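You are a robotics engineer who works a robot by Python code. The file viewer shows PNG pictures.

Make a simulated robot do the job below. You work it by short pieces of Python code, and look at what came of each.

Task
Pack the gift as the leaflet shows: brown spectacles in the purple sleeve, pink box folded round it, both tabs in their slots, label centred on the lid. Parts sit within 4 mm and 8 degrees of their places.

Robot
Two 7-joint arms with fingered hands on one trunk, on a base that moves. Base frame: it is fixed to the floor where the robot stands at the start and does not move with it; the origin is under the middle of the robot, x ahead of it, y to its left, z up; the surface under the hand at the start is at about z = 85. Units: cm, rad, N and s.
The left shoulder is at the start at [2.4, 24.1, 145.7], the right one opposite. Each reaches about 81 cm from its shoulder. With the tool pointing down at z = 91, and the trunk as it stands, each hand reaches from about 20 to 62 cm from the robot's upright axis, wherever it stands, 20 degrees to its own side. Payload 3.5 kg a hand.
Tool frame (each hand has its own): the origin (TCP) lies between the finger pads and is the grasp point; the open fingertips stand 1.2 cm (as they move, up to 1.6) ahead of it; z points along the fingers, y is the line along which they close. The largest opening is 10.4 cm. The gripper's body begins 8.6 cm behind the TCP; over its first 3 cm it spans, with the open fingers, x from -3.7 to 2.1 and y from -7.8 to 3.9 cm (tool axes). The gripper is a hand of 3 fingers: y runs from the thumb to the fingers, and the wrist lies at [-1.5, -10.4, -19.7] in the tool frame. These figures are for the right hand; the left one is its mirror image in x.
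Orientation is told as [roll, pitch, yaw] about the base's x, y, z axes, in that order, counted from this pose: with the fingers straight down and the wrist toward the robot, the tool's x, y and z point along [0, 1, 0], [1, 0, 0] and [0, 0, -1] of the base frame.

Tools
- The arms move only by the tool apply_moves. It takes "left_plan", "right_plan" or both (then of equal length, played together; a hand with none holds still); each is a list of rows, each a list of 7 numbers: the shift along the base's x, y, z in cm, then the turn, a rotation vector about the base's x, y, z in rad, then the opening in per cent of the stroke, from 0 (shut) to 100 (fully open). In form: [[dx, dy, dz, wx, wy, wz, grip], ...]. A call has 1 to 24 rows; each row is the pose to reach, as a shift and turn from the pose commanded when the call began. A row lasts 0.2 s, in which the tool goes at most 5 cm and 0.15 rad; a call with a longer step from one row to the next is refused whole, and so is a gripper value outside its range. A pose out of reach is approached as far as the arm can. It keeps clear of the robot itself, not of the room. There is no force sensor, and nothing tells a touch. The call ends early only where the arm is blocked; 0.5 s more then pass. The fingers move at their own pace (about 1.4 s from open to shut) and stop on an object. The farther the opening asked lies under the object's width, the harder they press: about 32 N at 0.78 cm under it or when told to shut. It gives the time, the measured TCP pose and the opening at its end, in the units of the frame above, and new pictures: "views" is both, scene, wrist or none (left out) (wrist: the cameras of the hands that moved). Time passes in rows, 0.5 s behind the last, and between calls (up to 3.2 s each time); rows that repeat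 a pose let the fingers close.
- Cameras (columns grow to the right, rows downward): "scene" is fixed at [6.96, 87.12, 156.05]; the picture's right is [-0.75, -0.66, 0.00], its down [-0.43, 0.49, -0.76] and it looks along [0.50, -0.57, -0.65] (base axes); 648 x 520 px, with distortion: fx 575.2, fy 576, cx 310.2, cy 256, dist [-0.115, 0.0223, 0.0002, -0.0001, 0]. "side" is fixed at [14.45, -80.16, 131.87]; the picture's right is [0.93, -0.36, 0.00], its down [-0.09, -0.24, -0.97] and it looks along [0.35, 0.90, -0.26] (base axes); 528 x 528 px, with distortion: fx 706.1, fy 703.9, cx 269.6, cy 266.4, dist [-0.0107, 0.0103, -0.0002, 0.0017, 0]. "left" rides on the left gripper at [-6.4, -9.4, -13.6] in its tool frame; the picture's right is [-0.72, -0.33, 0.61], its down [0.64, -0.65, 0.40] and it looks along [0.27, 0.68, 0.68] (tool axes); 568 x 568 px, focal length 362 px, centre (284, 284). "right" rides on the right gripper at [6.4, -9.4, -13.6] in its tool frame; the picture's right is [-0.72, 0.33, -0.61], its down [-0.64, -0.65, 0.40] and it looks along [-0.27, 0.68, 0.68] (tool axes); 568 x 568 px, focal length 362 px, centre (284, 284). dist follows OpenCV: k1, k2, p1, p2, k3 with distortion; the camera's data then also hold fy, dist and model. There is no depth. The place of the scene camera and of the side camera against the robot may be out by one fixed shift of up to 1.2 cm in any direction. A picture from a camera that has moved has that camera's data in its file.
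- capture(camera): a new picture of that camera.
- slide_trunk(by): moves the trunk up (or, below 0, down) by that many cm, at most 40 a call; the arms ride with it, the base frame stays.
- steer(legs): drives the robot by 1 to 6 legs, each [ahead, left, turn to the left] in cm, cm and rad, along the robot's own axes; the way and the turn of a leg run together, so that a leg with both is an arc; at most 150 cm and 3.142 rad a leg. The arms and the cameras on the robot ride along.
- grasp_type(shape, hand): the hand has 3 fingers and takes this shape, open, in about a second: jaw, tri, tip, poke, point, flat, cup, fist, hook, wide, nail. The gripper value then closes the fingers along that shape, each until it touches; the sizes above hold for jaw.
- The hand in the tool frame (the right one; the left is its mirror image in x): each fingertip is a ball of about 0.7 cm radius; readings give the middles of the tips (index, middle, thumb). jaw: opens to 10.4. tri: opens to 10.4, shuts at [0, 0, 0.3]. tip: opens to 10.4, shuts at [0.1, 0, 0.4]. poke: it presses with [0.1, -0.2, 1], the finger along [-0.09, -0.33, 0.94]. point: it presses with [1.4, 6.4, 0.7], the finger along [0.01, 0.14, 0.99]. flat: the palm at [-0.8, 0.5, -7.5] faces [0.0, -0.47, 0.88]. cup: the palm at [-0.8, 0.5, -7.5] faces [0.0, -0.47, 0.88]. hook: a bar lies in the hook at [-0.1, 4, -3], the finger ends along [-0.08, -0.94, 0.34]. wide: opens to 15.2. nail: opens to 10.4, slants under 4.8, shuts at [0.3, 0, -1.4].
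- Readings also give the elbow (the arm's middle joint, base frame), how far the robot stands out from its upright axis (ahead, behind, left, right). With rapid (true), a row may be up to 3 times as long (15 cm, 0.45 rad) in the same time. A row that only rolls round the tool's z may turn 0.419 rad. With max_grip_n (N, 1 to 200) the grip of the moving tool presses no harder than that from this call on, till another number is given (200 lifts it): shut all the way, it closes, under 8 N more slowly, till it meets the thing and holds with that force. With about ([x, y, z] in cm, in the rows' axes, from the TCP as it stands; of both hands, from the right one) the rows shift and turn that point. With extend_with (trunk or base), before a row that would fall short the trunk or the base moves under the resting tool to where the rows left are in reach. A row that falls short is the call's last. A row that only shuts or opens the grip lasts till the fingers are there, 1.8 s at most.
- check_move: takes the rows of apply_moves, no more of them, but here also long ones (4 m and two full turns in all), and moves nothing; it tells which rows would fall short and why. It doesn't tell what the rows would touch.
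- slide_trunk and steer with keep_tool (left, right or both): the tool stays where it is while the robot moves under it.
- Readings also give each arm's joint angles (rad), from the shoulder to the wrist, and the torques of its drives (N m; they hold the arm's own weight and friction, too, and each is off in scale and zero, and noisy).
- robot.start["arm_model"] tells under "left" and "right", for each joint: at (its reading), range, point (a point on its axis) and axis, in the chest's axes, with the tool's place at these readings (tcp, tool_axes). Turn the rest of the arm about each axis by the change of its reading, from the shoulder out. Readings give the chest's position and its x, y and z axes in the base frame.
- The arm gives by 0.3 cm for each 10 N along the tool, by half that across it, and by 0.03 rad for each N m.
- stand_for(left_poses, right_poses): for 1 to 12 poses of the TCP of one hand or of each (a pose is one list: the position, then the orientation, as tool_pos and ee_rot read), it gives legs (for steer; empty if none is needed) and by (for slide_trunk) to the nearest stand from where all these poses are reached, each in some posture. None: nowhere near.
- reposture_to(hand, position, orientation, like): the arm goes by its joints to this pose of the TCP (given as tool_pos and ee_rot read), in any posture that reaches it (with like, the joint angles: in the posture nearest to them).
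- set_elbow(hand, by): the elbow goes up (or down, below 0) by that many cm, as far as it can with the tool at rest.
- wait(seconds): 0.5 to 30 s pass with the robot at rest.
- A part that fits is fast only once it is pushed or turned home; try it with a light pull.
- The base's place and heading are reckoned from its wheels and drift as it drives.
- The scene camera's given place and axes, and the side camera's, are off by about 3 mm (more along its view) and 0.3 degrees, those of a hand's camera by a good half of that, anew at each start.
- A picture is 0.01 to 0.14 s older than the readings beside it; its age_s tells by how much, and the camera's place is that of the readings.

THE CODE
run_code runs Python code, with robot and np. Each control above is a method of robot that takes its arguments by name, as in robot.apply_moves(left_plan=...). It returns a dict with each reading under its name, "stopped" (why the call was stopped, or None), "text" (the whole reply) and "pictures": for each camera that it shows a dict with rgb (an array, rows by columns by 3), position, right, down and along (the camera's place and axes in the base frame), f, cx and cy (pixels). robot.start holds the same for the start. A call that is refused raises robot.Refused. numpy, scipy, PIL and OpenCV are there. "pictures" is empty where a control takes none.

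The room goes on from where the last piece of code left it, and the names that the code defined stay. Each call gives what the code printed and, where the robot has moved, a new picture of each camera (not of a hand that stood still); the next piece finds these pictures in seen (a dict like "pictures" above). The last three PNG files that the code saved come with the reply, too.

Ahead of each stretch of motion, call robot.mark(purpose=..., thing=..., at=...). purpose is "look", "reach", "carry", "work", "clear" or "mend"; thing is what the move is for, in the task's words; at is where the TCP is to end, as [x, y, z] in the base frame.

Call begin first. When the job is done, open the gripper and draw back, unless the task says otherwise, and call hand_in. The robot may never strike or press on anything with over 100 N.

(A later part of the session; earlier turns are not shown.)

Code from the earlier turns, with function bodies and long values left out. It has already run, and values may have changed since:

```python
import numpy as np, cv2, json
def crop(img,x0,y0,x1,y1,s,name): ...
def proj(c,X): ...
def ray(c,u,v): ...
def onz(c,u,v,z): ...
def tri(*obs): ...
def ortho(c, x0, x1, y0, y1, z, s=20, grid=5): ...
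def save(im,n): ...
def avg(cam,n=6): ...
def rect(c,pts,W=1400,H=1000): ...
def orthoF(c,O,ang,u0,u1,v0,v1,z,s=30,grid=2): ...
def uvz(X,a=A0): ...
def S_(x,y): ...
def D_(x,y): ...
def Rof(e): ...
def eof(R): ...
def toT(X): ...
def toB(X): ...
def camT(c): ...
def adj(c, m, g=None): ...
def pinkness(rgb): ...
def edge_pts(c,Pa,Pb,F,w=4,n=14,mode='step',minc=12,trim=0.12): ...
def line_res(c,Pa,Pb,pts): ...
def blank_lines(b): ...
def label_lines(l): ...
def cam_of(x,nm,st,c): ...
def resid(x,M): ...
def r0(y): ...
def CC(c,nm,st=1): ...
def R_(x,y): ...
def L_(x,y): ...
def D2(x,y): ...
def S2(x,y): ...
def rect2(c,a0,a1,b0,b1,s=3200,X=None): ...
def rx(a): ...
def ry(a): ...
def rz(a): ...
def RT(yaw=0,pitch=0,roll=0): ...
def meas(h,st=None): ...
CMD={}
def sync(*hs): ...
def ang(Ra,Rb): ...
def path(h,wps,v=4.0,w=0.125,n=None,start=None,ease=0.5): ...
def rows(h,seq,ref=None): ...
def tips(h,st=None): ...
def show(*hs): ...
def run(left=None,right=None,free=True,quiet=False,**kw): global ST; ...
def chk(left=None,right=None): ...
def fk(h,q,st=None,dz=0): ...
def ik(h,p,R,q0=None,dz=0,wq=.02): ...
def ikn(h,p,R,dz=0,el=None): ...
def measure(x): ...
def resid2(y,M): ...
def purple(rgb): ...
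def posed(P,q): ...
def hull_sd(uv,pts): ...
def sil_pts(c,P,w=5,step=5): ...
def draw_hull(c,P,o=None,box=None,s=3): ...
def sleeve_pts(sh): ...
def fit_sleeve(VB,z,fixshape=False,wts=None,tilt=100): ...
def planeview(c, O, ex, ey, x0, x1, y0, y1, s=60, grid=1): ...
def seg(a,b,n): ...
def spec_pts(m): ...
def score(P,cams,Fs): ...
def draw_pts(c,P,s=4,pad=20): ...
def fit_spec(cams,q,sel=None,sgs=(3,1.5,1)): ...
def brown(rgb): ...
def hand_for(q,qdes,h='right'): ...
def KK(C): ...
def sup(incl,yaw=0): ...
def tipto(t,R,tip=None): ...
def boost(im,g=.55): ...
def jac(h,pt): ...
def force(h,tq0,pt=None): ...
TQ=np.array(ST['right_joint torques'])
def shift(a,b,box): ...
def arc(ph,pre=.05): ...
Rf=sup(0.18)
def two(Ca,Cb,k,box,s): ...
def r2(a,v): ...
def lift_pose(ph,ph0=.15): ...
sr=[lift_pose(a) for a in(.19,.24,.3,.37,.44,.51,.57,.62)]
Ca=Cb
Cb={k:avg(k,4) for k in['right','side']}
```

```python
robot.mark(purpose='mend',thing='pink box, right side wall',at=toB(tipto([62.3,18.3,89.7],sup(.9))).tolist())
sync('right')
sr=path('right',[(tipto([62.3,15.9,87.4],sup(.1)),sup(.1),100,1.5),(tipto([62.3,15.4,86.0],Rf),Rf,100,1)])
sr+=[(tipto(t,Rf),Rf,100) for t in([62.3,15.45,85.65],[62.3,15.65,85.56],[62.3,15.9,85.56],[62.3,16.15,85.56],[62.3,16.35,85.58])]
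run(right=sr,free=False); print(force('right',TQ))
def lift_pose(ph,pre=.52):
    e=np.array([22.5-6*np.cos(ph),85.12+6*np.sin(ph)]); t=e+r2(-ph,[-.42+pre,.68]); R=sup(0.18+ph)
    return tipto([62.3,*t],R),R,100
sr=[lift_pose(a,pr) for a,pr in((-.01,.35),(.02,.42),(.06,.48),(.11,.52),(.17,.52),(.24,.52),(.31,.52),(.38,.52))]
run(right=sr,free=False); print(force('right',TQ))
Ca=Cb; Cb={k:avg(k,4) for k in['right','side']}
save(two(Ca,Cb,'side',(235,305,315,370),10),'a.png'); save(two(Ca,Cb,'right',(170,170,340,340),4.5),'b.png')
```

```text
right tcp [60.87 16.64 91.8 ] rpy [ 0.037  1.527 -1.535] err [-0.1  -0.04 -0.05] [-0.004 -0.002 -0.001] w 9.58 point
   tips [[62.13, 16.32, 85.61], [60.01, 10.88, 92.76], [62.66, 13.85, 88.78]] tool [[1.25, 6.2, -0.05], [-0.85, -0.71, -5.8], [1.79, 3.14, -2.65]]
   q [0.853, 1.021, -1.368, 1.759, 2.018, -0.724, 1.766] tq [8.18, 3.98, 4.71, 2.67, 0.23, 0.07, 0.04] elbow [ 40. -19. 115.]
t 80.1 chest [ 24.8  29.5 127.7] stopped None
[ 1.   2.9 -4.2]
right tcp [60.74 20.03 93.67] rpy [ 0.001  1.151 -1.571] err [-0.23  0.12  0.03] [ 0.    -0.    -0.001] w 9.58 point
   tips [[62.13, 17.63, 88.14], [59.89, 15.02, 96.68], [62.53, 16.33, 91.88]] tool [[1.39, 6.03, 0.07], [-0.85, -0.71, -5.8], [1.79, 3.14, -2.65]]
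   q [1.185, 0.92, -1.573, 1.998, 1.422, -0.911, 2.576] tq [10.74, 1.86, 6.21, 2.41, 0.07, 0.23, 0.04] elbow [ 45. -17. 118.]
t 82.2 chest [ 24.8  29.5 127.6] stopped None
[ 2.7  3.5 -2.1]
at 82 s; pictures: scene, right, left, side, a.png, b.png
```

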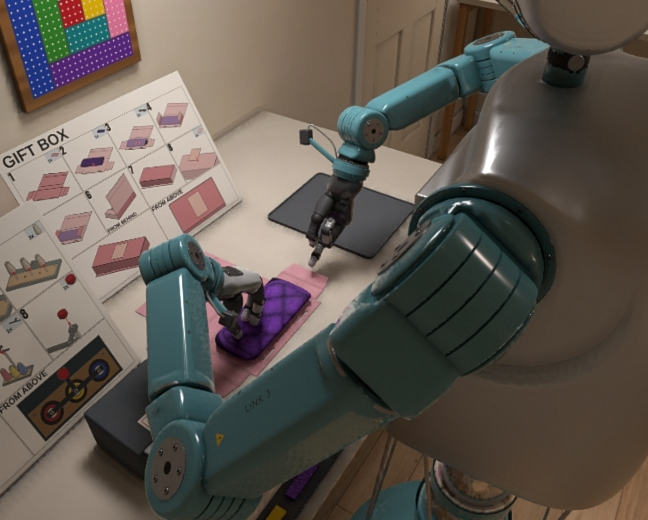

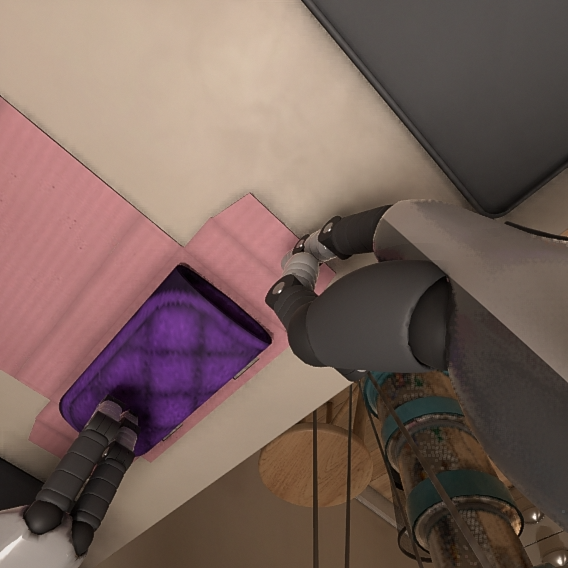

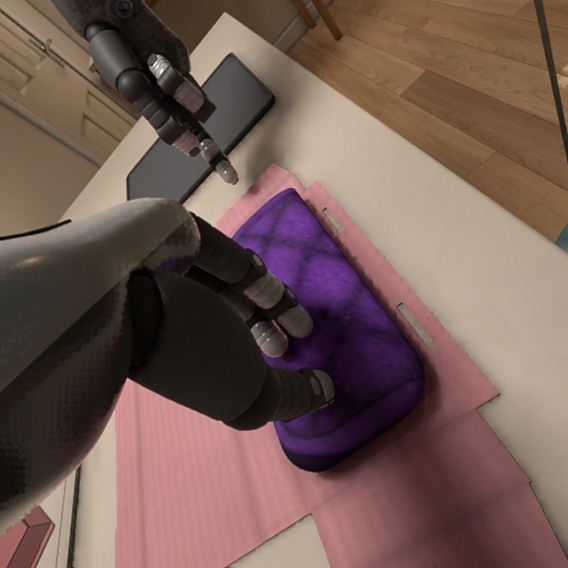

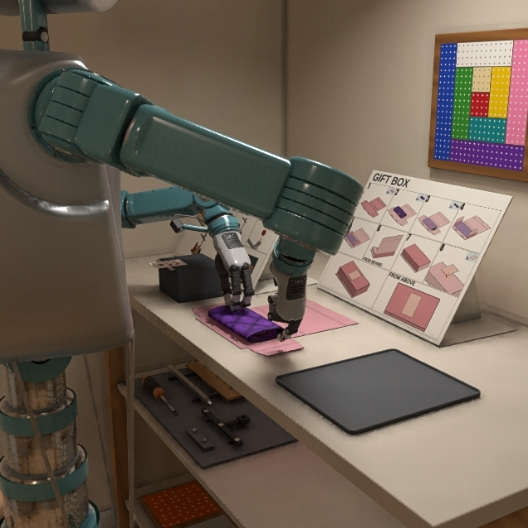

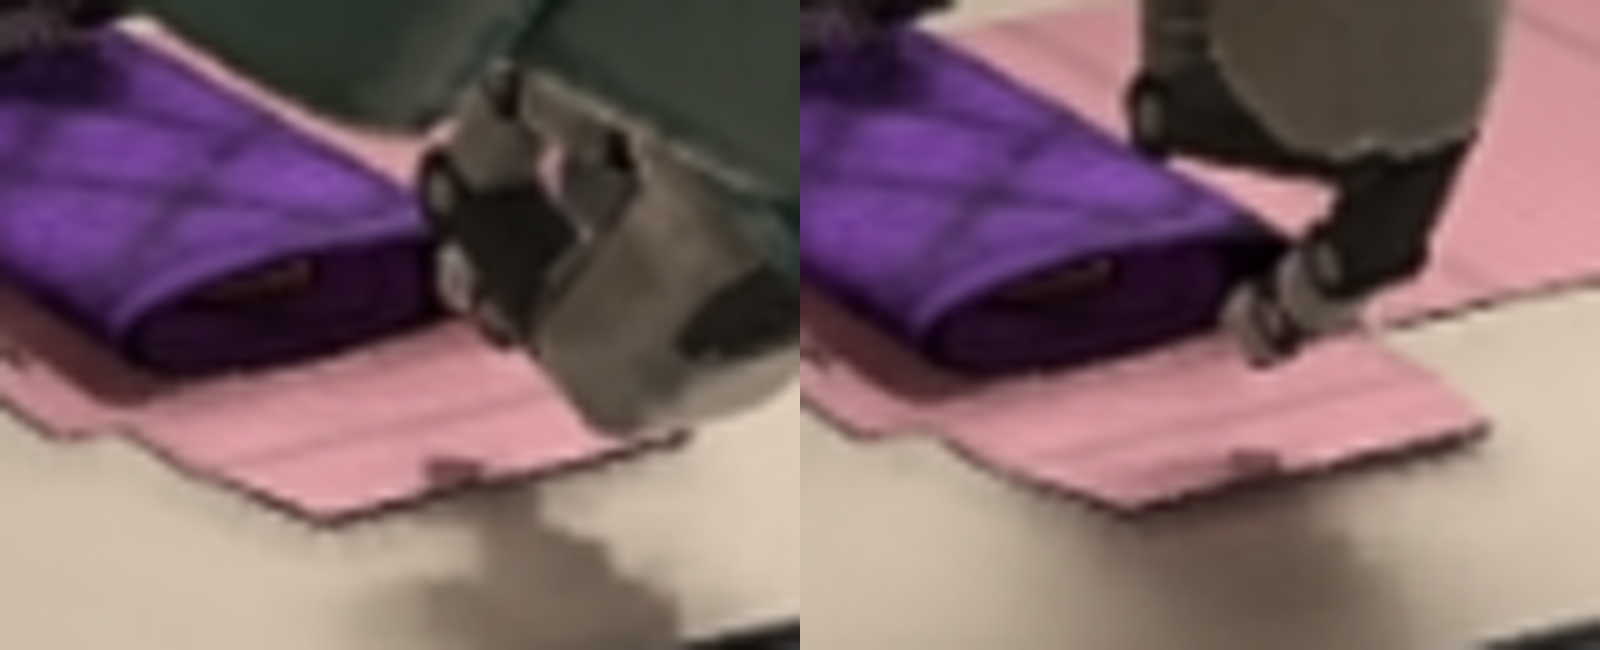

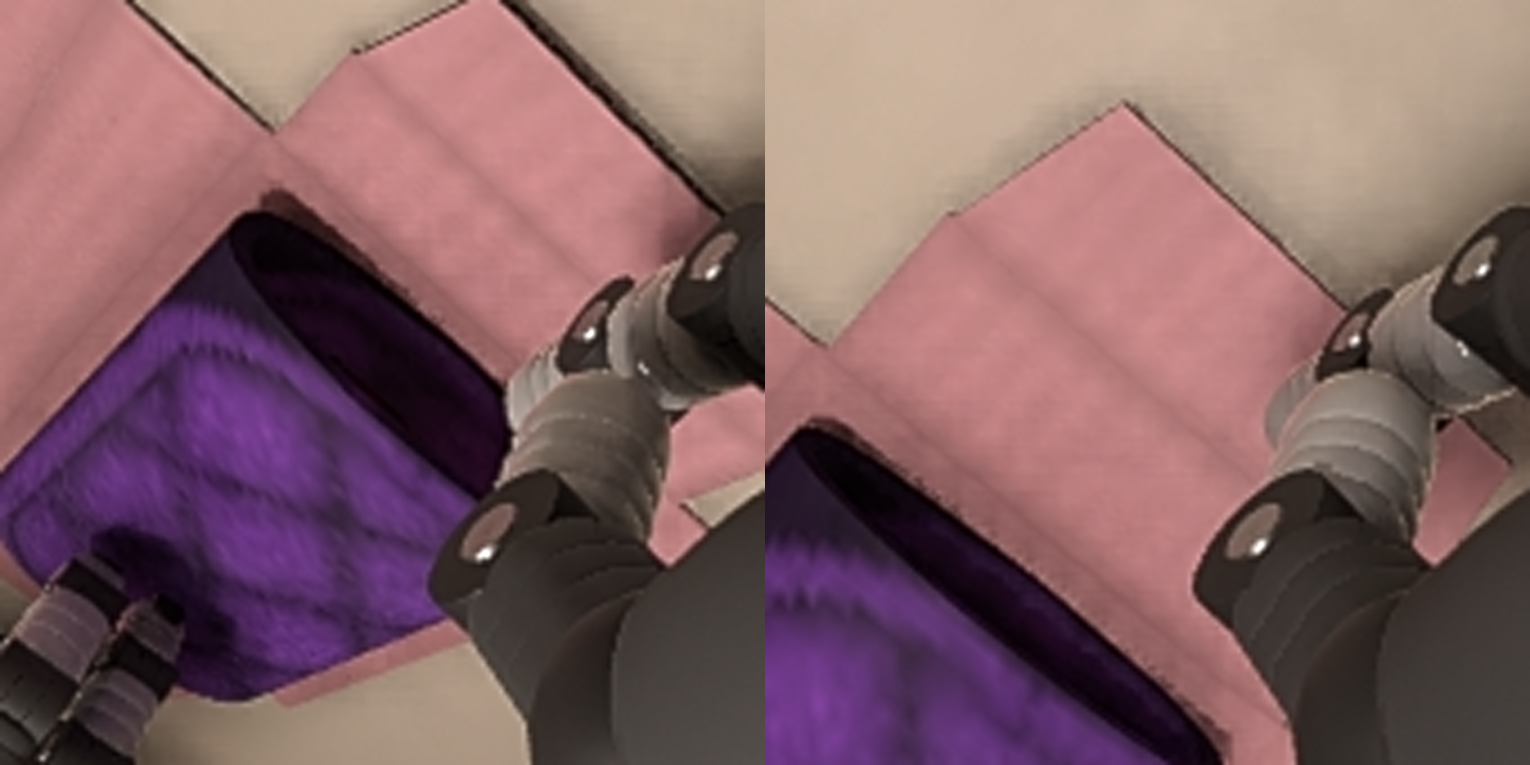

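```python
# blank model; angles: wall R, flap R, wall L, flap L, back, lid, front
BD=dict(hw=9.6,fr=10.62,bw=3.17,lid=9.66,fp=3.0,sw=3.0,sf=2.98,sn=9.42,sb=0.2,tab=.22)
BP=np.array([67.25,32.1,0.0,85.1])
def panels(an,bp=None):
    bp=BP if bp is None else bp; D=BD; hw=D['hw']; Pn={}
    Pn['base']=np.array([[-D['fr'],-hw,0],[-D['fr'],hw,0],[0,hw,0],[0,-hw,0]])
    for s,n,a,b in((-1,'R',an[0],an[1]),(1,'L',an[2],an[3])):
        p1=np.array([s*(hw+D['sw']*np.cos(a)),D['sw']*np.sin(a)]); p2=p1+D['sf']*np.array([s*np.cos(a+b),np.sin(a+b)])
        Pn['wall'+n]=np.array([[-D['sn'],s*hw,0],[-D['sn'],*p1],[-D['sb'],*p1],[-D['sb'],s*hw,0]])
        Pn['flap'+n]=np.array([[-D['sn']+.1,*p1],[-D['sn']+.82,*p2],[-D['sb']-.82,*p2],[-D['sb']-.1,*p1]])
    c=np.zeros(2); t=0
    for n,l,a in(('back',D['bw'],an[4]),('lid',D['lid'],an[5]),('front',D['fp'],an[6])):
        t+=a; e=c+l*np.array([np.cos(t),np.sin(t)]); Pn[n]=np.array([[c[0],-hw,c[1]],[e[0],-hw,e[1]],[e[0],hw,e[1]],[c[0],hw,c[1]]]); c=e
    e=c+D['tab']*np.array([np.cos(t),np.sin(t)])
    for s,n in((-1,'R'),(1,'L')):
        Pn['tab'+n]=np.array([[c[0],s*3.7,c[1]],[e[0],s*3.85,e[1]],[e[0],s*6.2,e[1]],[c[0],s*6.35,c[1]]])
        Pn['slot'+n]=np.array([[-9.83,s*3.53,0],[-9.46,s*3.53,0],[-9.46,s*6.53,0],[-9.83,s*6.53,0]])
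    return {k:v@rz(bp[2]).T+[bp[0],bp[1],bp[3]] for k,v in Pn.items()}
def overlay(c,an,keys=None,s=5,pad=15,bp=None,focus=None,g=.8):
    Pn=panels(an,bp); im=cv2.resize(boost(c['rgb'],g),None,fx=s,fy=s,interpolation=cv2.INTER_CUBIC); U=[]
    for k,v in Pn.items():
        if keys and k not in keys: continue
        Q=np.vstack([seg(v[i],v[(i+1)%4],max(3,int(np.linalg.norm(v[i]-v[(i+1)%4])*3))) for i in range(4)]); Q=Q[(Q-c['position'])@c['along']>1]
        uv=proj(c,Q)
        if focus is None or k in focus: U.append(uv)
        for p in uv: cv2.circle(im,tuple(np.clip(((p+.5)*s-.5).round(),-1e4,1e4).astype(int)),1,(0,255,0),-1)
    U=np.vstack(U); a=np.clip((U.min(0)-pad)*s,0,None).astype(int);b=np.clip((U.max(0)+pad)*s,0,1e4).astype(int); return im[a[1]:b[1],a[0]:b[0]]
Kb=KK(Cb)
def CP(c,x0,y0,s,x,y,off=0): return (c,x0+(x-off+.5)/s-.5,y0+(y+.5)/s-.5)
Ka=KK(Ca)
for n,(r_,s_) in {'flap far':((1125,102),(1489,428)),'wall far':((950,212),None)}.items():
    if s_: print(n,tri(CP(Kb['right'],170,170,4.5,*r_,765),CP(Kb['side'],235,305,10,*s_,800)))
an=np.zeros(7)
save(overlay(Kb['side'],an,['wallR','flapR'],14,8),'a.png')
save(planeview(Kb['side'],[57.83,0,0],[0,-1,0],[0,0,1],-25,-14,84,88,110,.5),'b.png')
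```

```text
flap far (array([66.313, 16.741, 85.359]), [0.05, 0.05])
at 82 s; pictures: a.png, b.png
```

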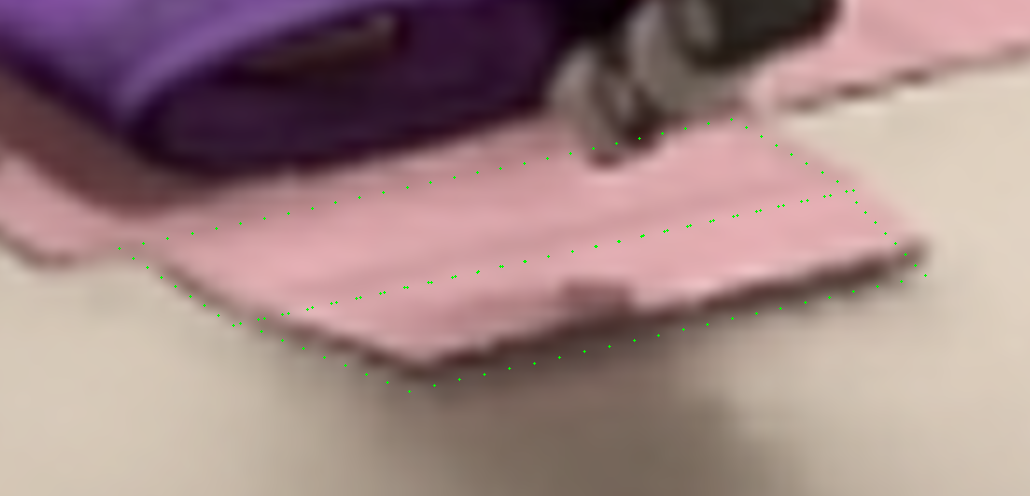

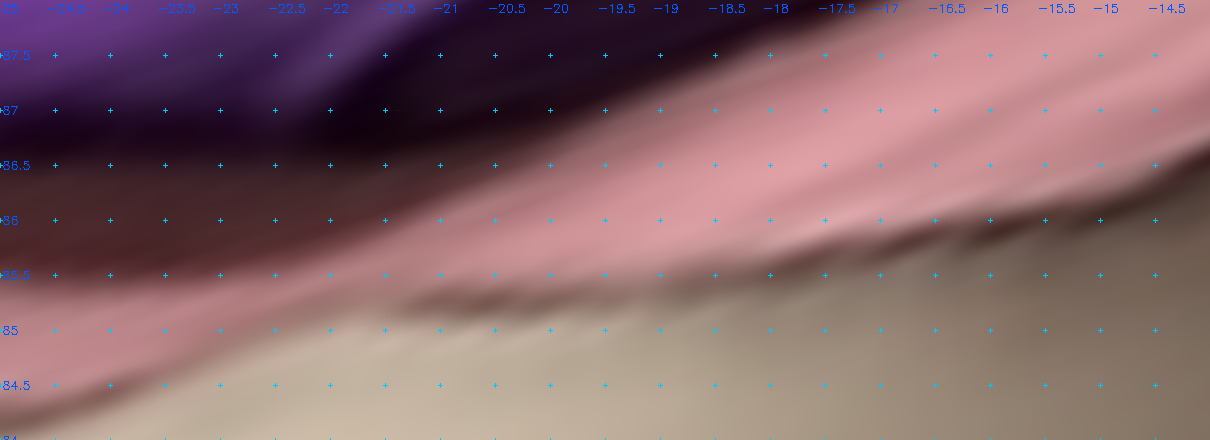

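```python
sync('right'); TIP=np.array([1.35,6.25,-0.04])
sr=path('right',[(tipto([62.3,15.7,87.2],sup(.3)),sup(.3),100,1.5),(tipto([62.3,15.2,86.0],Rf),Rf,100,1)])
sr+=[(tipto(t,Rf),Rf,100) for t in([62.3,15.3,85.68],[62.3,15.6,85.6],[62.3,15.95,85.6],[62.3,16.25,85.6],[62.3,16.5,85.62])]
run(right=sr,free=False); print(force('right',TQ))
def lift_pose(ph,pre=.65):
    e=np.array([22.6-6*np.cos(ph),85.1+6*np.sin(ph)]); t=e+[-.68,.16]+r2(-(.6*ph+.05),[pre,0])
    return tipto([62.3,*t],Rf),Rf,100
sr=[lift_pose(a) for a in(.11,.16,.22,.28,.33)]
run(right=sr,free=False); print(force('right',TQ))
Ca=Cb; Cb={k:avg(k,4) for k in['right','side']}
save(two(Ca,Cb,'side',(235,305,315,370),10),'a.png'); save(two(Ca,Cb,'right',(170,170,340,340),4.5),'b.png')
```

```text
right tcp [61.08 16.56 91.81] rpy [ 0.132  1.529 -1.435] err [ 0.13 -0.23 -0.05] [-0.001 -0.006  0.004] w 9.58 point
   tips [[62.54, 16.38, 85.85], [60.25, 10.79, 92.75], [62.9, 13.79, 88.79]] tool [[1.43, 5.97, 0.06], [-0.85, -0.71, -5.8], [1.79, 3.14, -2.65]]
   q [0.881, 1.016, -1.403, 1.745, 2.046, -0.716, 1.74] tq [8.43, 2.98, 4.41, 2.57, 0.22, -0.02, 0.04] elbow [ 40. -19. 115.]
t 84.7 chest [ 24.8  29.5 127.6] stopped None
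[ 1.4  4.4 -5.2]
right tcp [61.02 17.02 93.01] rpy [-0.001  1.526 -1.566] err [ 0.07 -0.14 -0.28] [-0.005  0.     0.006] w 0.02 point
   tips [[62.37, 16.68, 86.48], [60.2, 11.26, 93.98], [62.82, 14.25, 89.99]] tool [[1.35, 6.54, -0.06], [-0.85, -0.71, -5.8], [1.79, 3.14, -2.65]]
   q [0.913, 1.028, -1.405, 1.784, 2.023, -0.724, 1.801] tq [9.8, 2.43, 6.3, 3.62, 0.71, 0.39, -0.12] elbow [ 40. -19. 116.]
t 86.2 chest [ 24.8  29.5 127.6] stopped None
[ 1.8  5.1 -1. ]
at 86 s; pictures: scene, right, left, side, a.png, b.png
```

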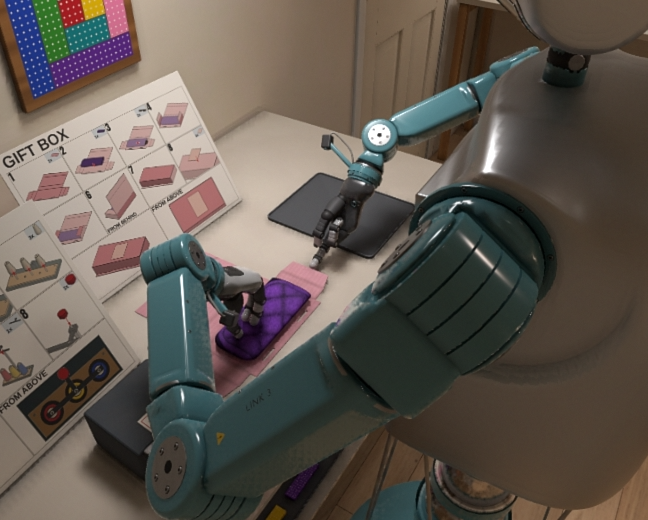

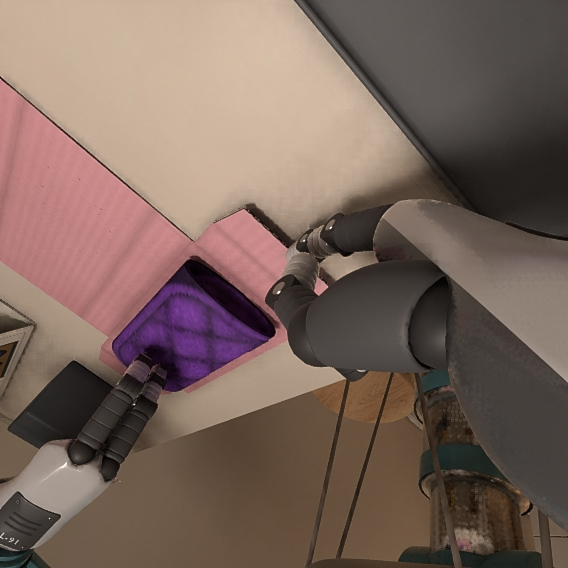

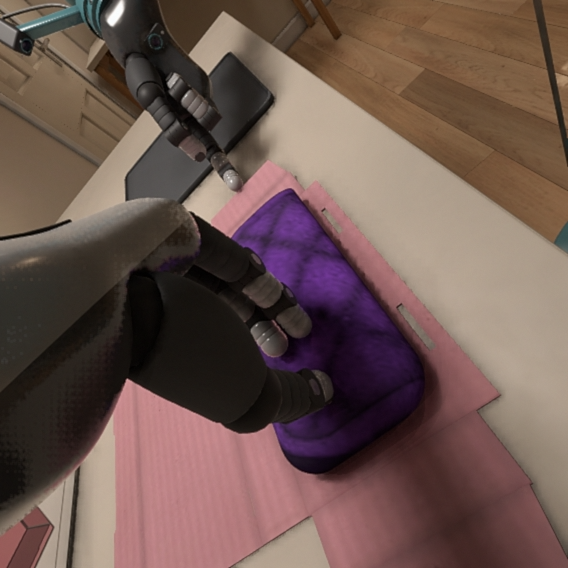

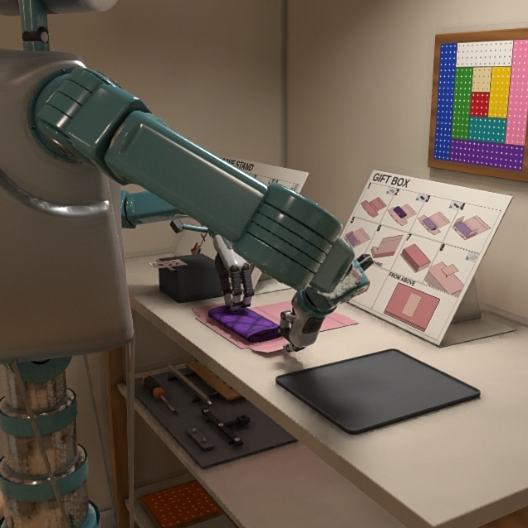

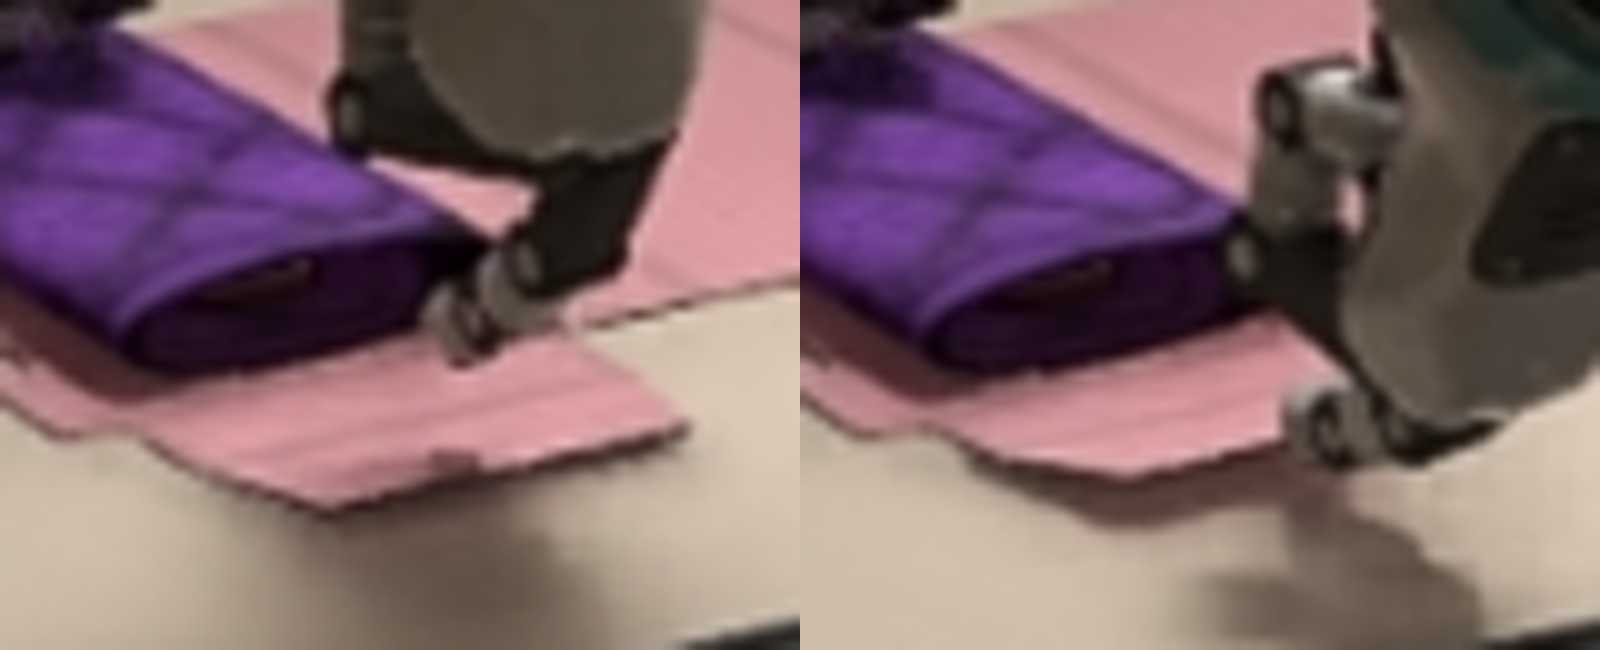

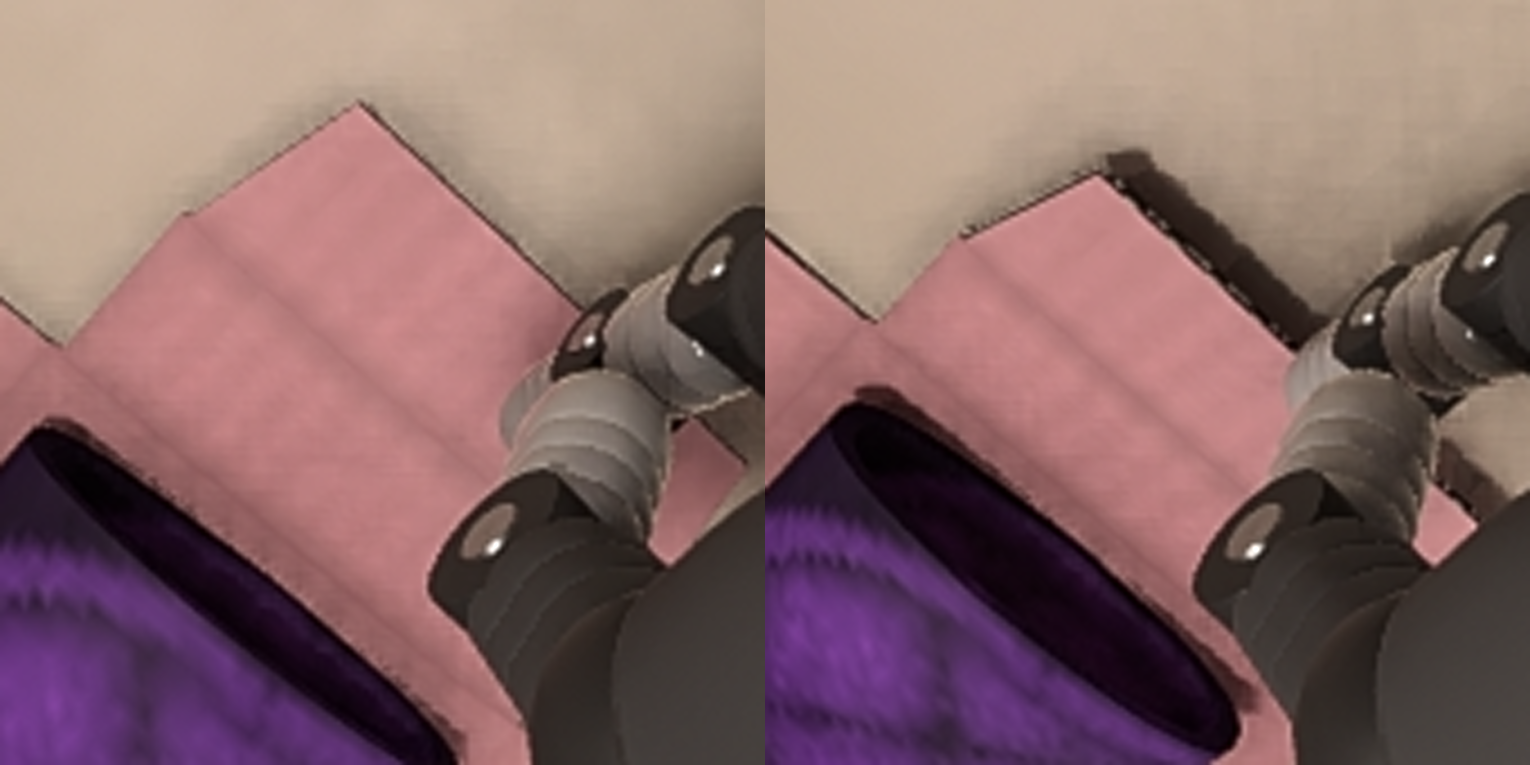

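```python
Cb['left']=avg('left',4); Cb['scene']=avg('scene',4); Kb=KK(Cb)
print('notch',onz(*CP(Kb['right'],170,170,4.5,877,322,765),85.1))
save(overlay(Kb['right'],[.15,.03,0,0,0,0,0],None,6,25,focus=['wallR','flapR']),'a.png')
save(overlay(Kb['left'],[.15,.03,0,0,0,0,0],None,3,15,focus=['base','flapR']),'b.png')
save(overlay(Kb['side'],[.15,.03,0,0,0,0,0],None,8,10),'c.png')
```

```text
notch [67.209 22.689 85.1  ]
at 86 s; pictures: a.png, b.png, c.png
```

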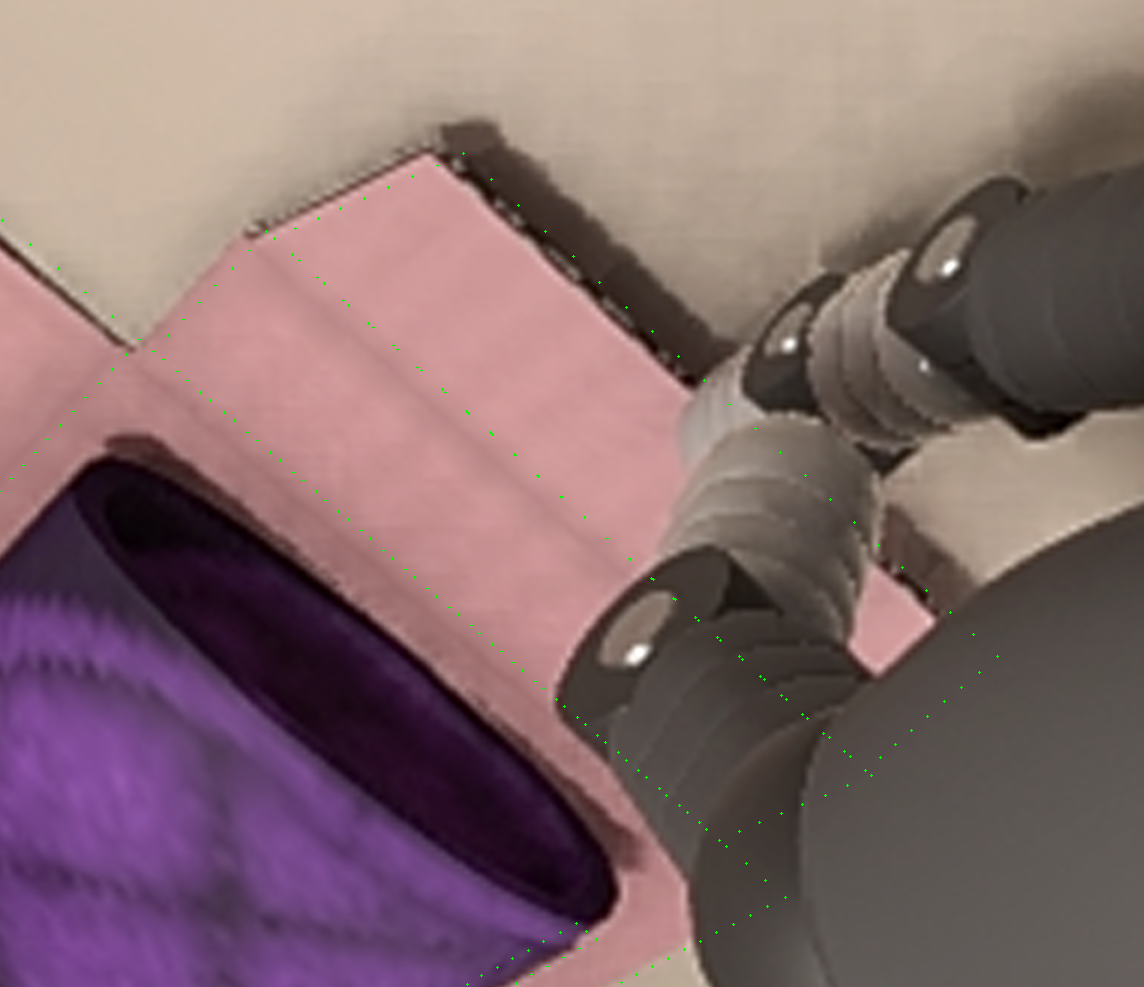

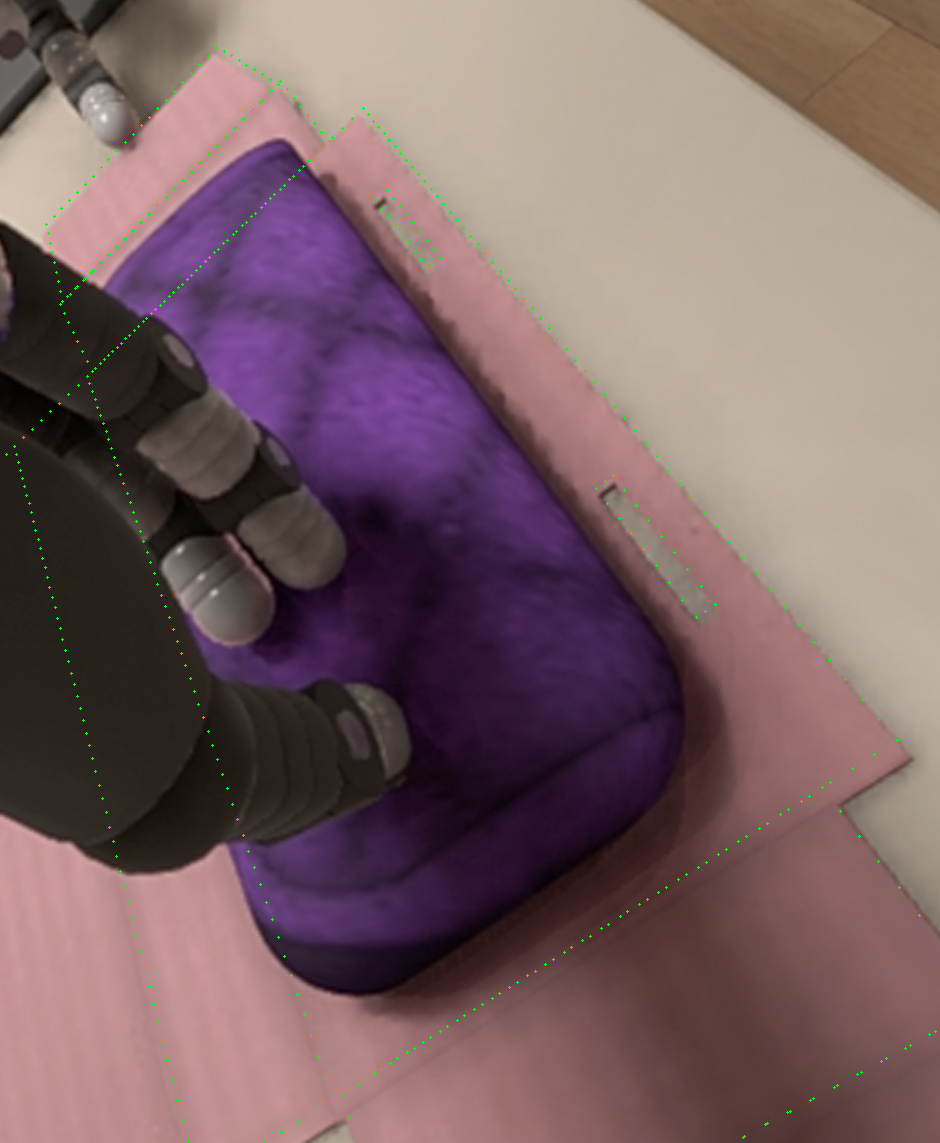

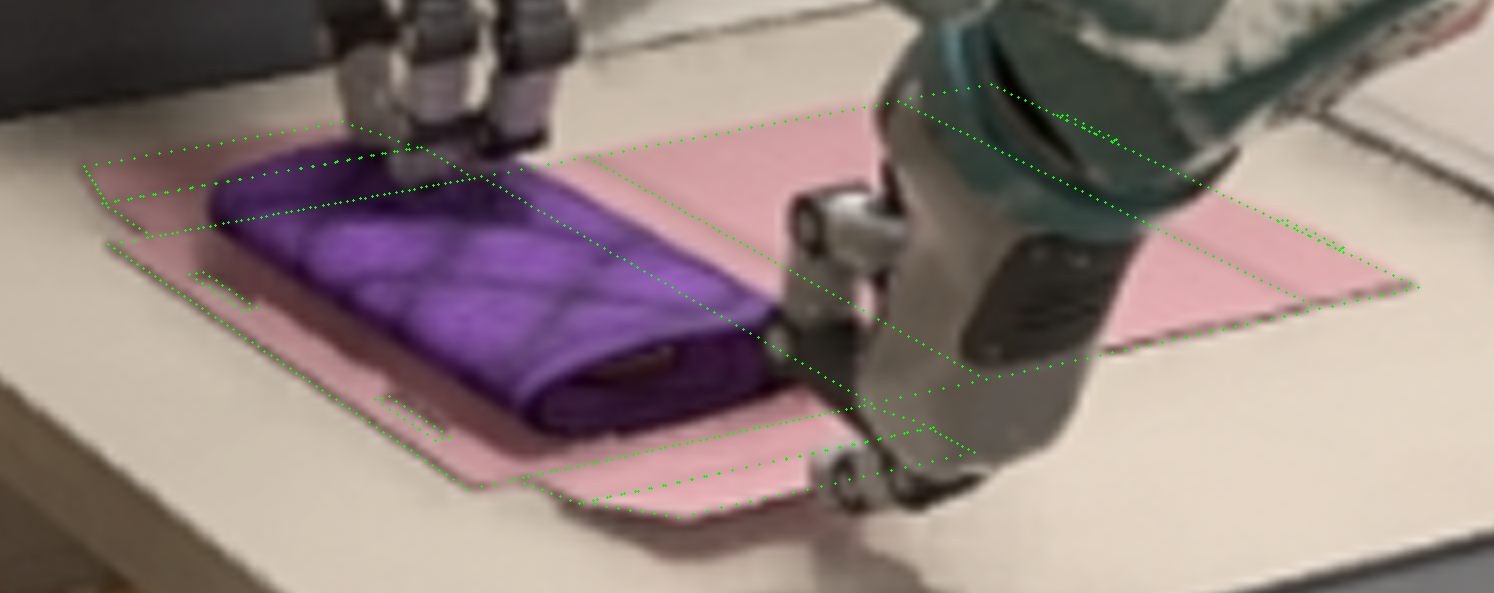

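```python
def lift_pose(ph,off=(.3,.94),ph0=.165,k=1.):
    e=np.array([22.75-6*np.cos(ph),85.1+6*np.sin(ph)]); t=e+r2(-k*(ph-ph0),off); R=sup(0.18+k*(ph-ph0))
    return tipto([62.3,*t],R),R,100
pl,Rl=CMD['left']
sr=[lift_pose(.165,(.18,.94)),lift_pose(.18),lift_pose(.22),lift_pose(.27),lift_pose(.32),lift_pose(.37)]
run(right=sr,left=[(pl+[0,0,-.1],Rl,20)],free=False); print(force('right',TQ))
Ca=Cb; Cb={k:avg(k,4) for k in['right','side']}
save(two(Ca,Cb,'side',(235,305,315,370),10),'a.png'); save(two(Ca,Cb,'right',(170,170,340,340),4.5),'b.png')
```

```text
left tcp [62.72 36.9  88.78] rpy [ 0.005 -0.007 -1.563] err [0.32 0.1  0.48] [-0.007 -0.005  0.008] w 2.46 jaw
   tips [[62.04, 35.17, 88.52], [63.85, 35.15, 88.44], [62.74, 38.82, 88.51]] tool [[-0.69, 1.72, 0.27], [1.12, 1.76, 0.36], [0.03, -1.92, 0.26]]
   q [0.637, 0.501, -0.812, 1.733, 1.19, -1.283, -0.782] tq [6.23, 2.42, 1.2, 1.24, -0.33, -0.11, -0.08] elbow [ 44.  66. 105.]
right tcp [61.09 18.79 94.16] rpy [ 0.009  1.314 -1.565] err [ 0.14 -0.4  -0.02] [-0.012 -0.002 -0.003] w 0.02 point
   tips [[62.48, 17.15, 88.08], [60.22, 13.36, 96.32], [62.88, 15.43, 91.8]] tool [[1.38, 6.3, -0.04], [-0.85, -0.71, -5.8], [1.79, 3.14, -2.65]]
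   q [1.141, 0.998, -1.569, 1.943, 1.649, -0.759, 2.3] tq [8.44, -0.23, 6.23, 4.11, 1.01, 0.77, -0.15] elbow [ 43. -18. 118.]
t 88.0 chest [ 24.9  29.6 127.7] stopped None
[ 1.7 10.  -4.6]
at 88 s; pictures: scene, right, left, side, a.png, b.png
```

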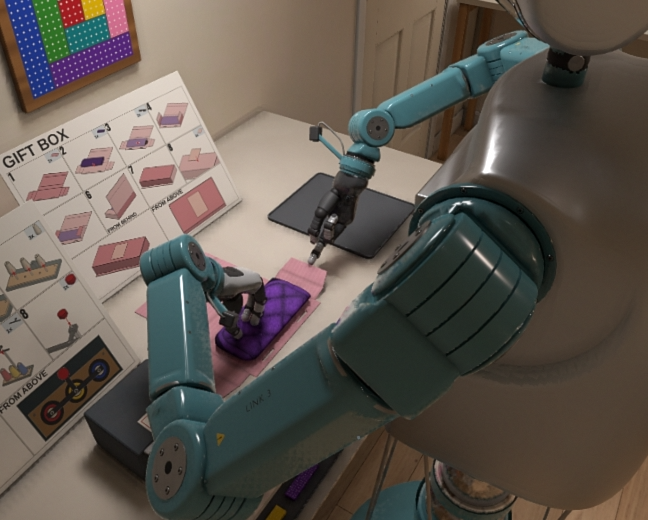

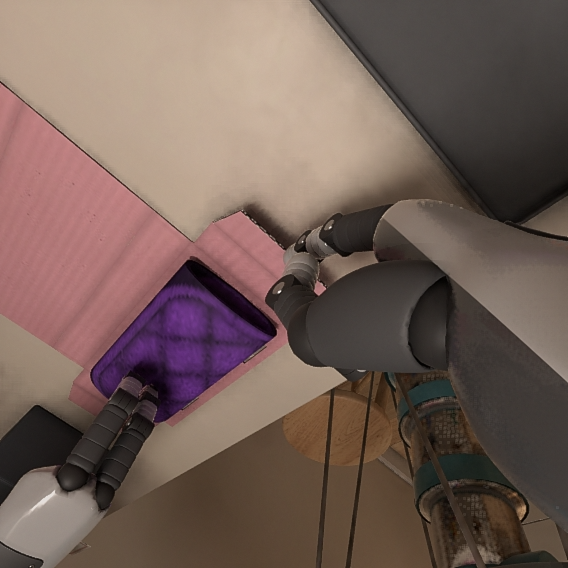

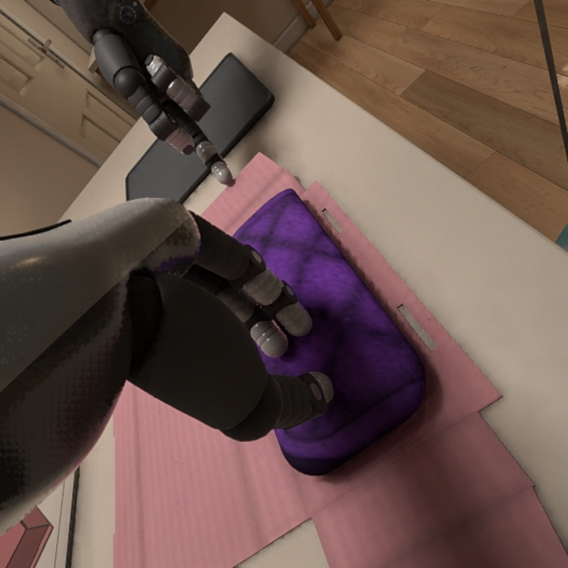

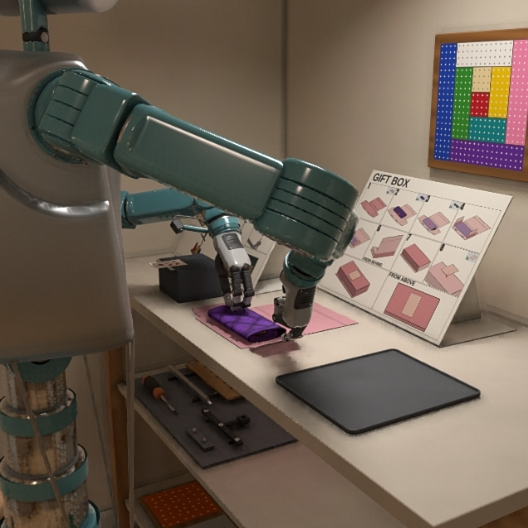

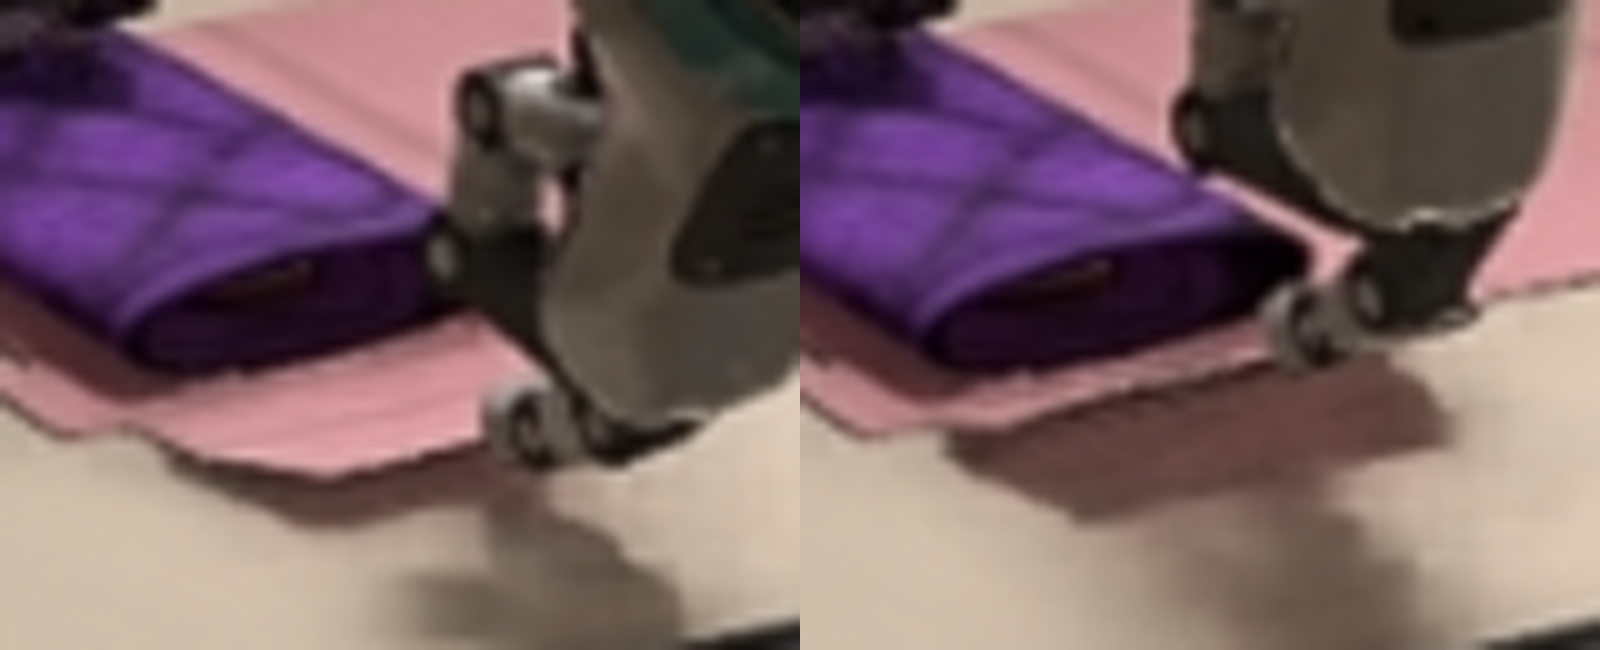

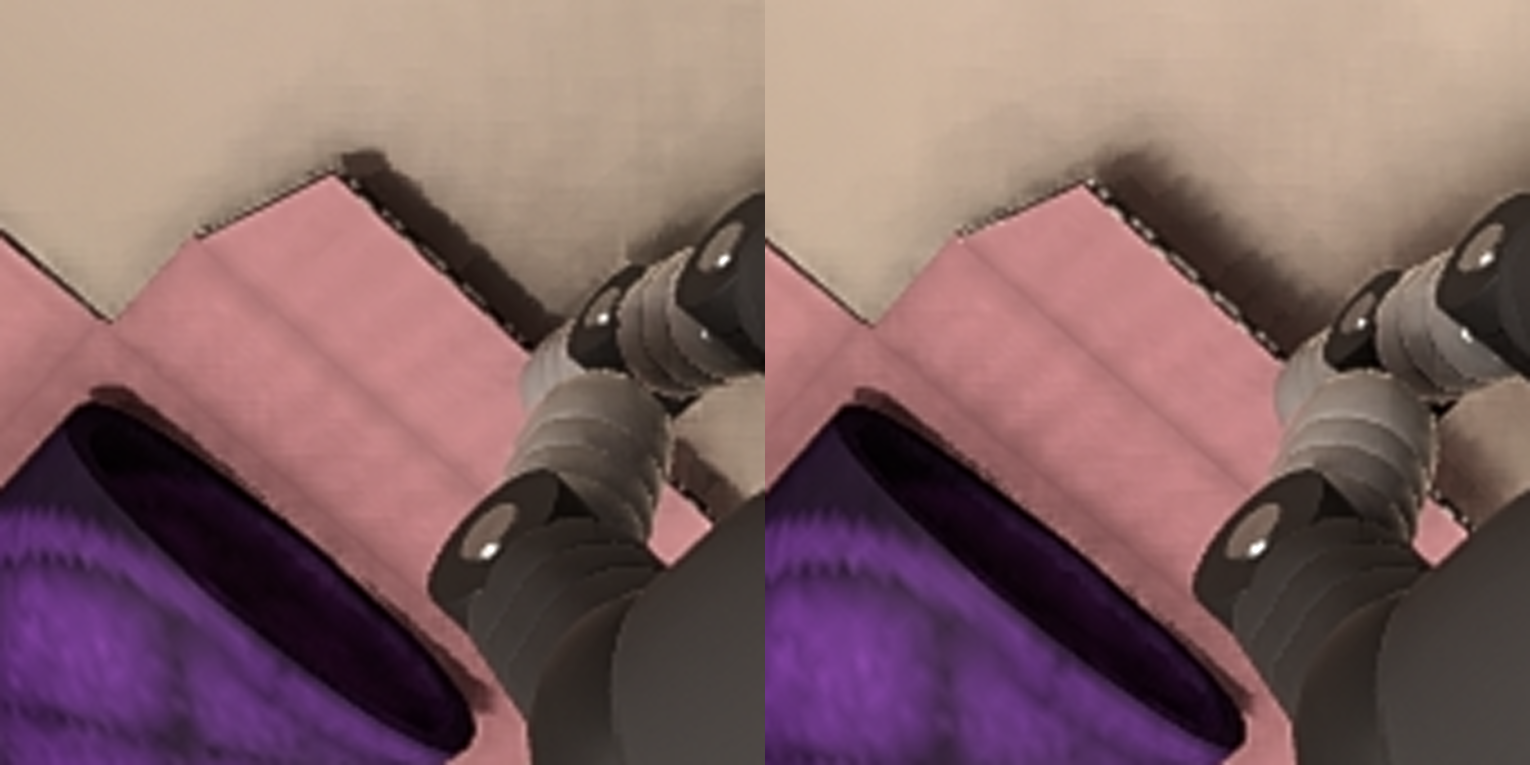

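```python
def lift2(ph,off):
    e=np.array([22.75-6*np.cos(ph),85.1+6*np.sin(ph)]); t=e+r2(-(ph-.165),off); R=sup(0.385+.7*(ph-.37))
    return tipto([62.3,*t],R),R,100
sr=[lift2(a,(o,.88)) for a,o in((.41,.22),(.47,.16),(.54,.13),(.61,.12),(.68,.12),(.74,.12),(.78,.12))]
run(right=sr,free=False); print(force('right',TQ))
Ca={k:avg(k,4) for k in['right','side','scene']}; Ka=KK(Ca)
save(overlay(Ka['side'],[.72,.12,0,0,0,0,0],['wallR','flapR'],12,12),'a.png'); save(overlay(Ka['scene'],[.72,.12,0,0,0,0,0],['wallR','flapR'],12,12),'b.png')
```

```text
right tcp [61.17 21.89 95.42] rpy [ 0.005  1.021 -1.565] err [ 0.22 -0.4   0.08] [-0.018 -0.003  0.002] w 9.62 point
   tips [[62.43, 18.75, 90.28], [60.32, 17.32, 99.05], [62.97, 18.0, 94.13]] tool [[1.24, 6.03, 0.0], [-0.85, -0.71, -5.8], [1.79, 3.14, -2.65]]
   q [1.318, 0.806, -1.62, 2.023, 1.37, -1.063, 2.766] tq [8.99, -1.28, 5.97, 2.82, 0.24, 1.48, -0.06] elbow [ 49. -15. 120.]
t 89.9 chest [ 24.8  29.6 127.7] stopped None
[ 3.7 10.3 -7. ]
at 90 s; pictures: scene, right, left, side, a.png, b.png
```

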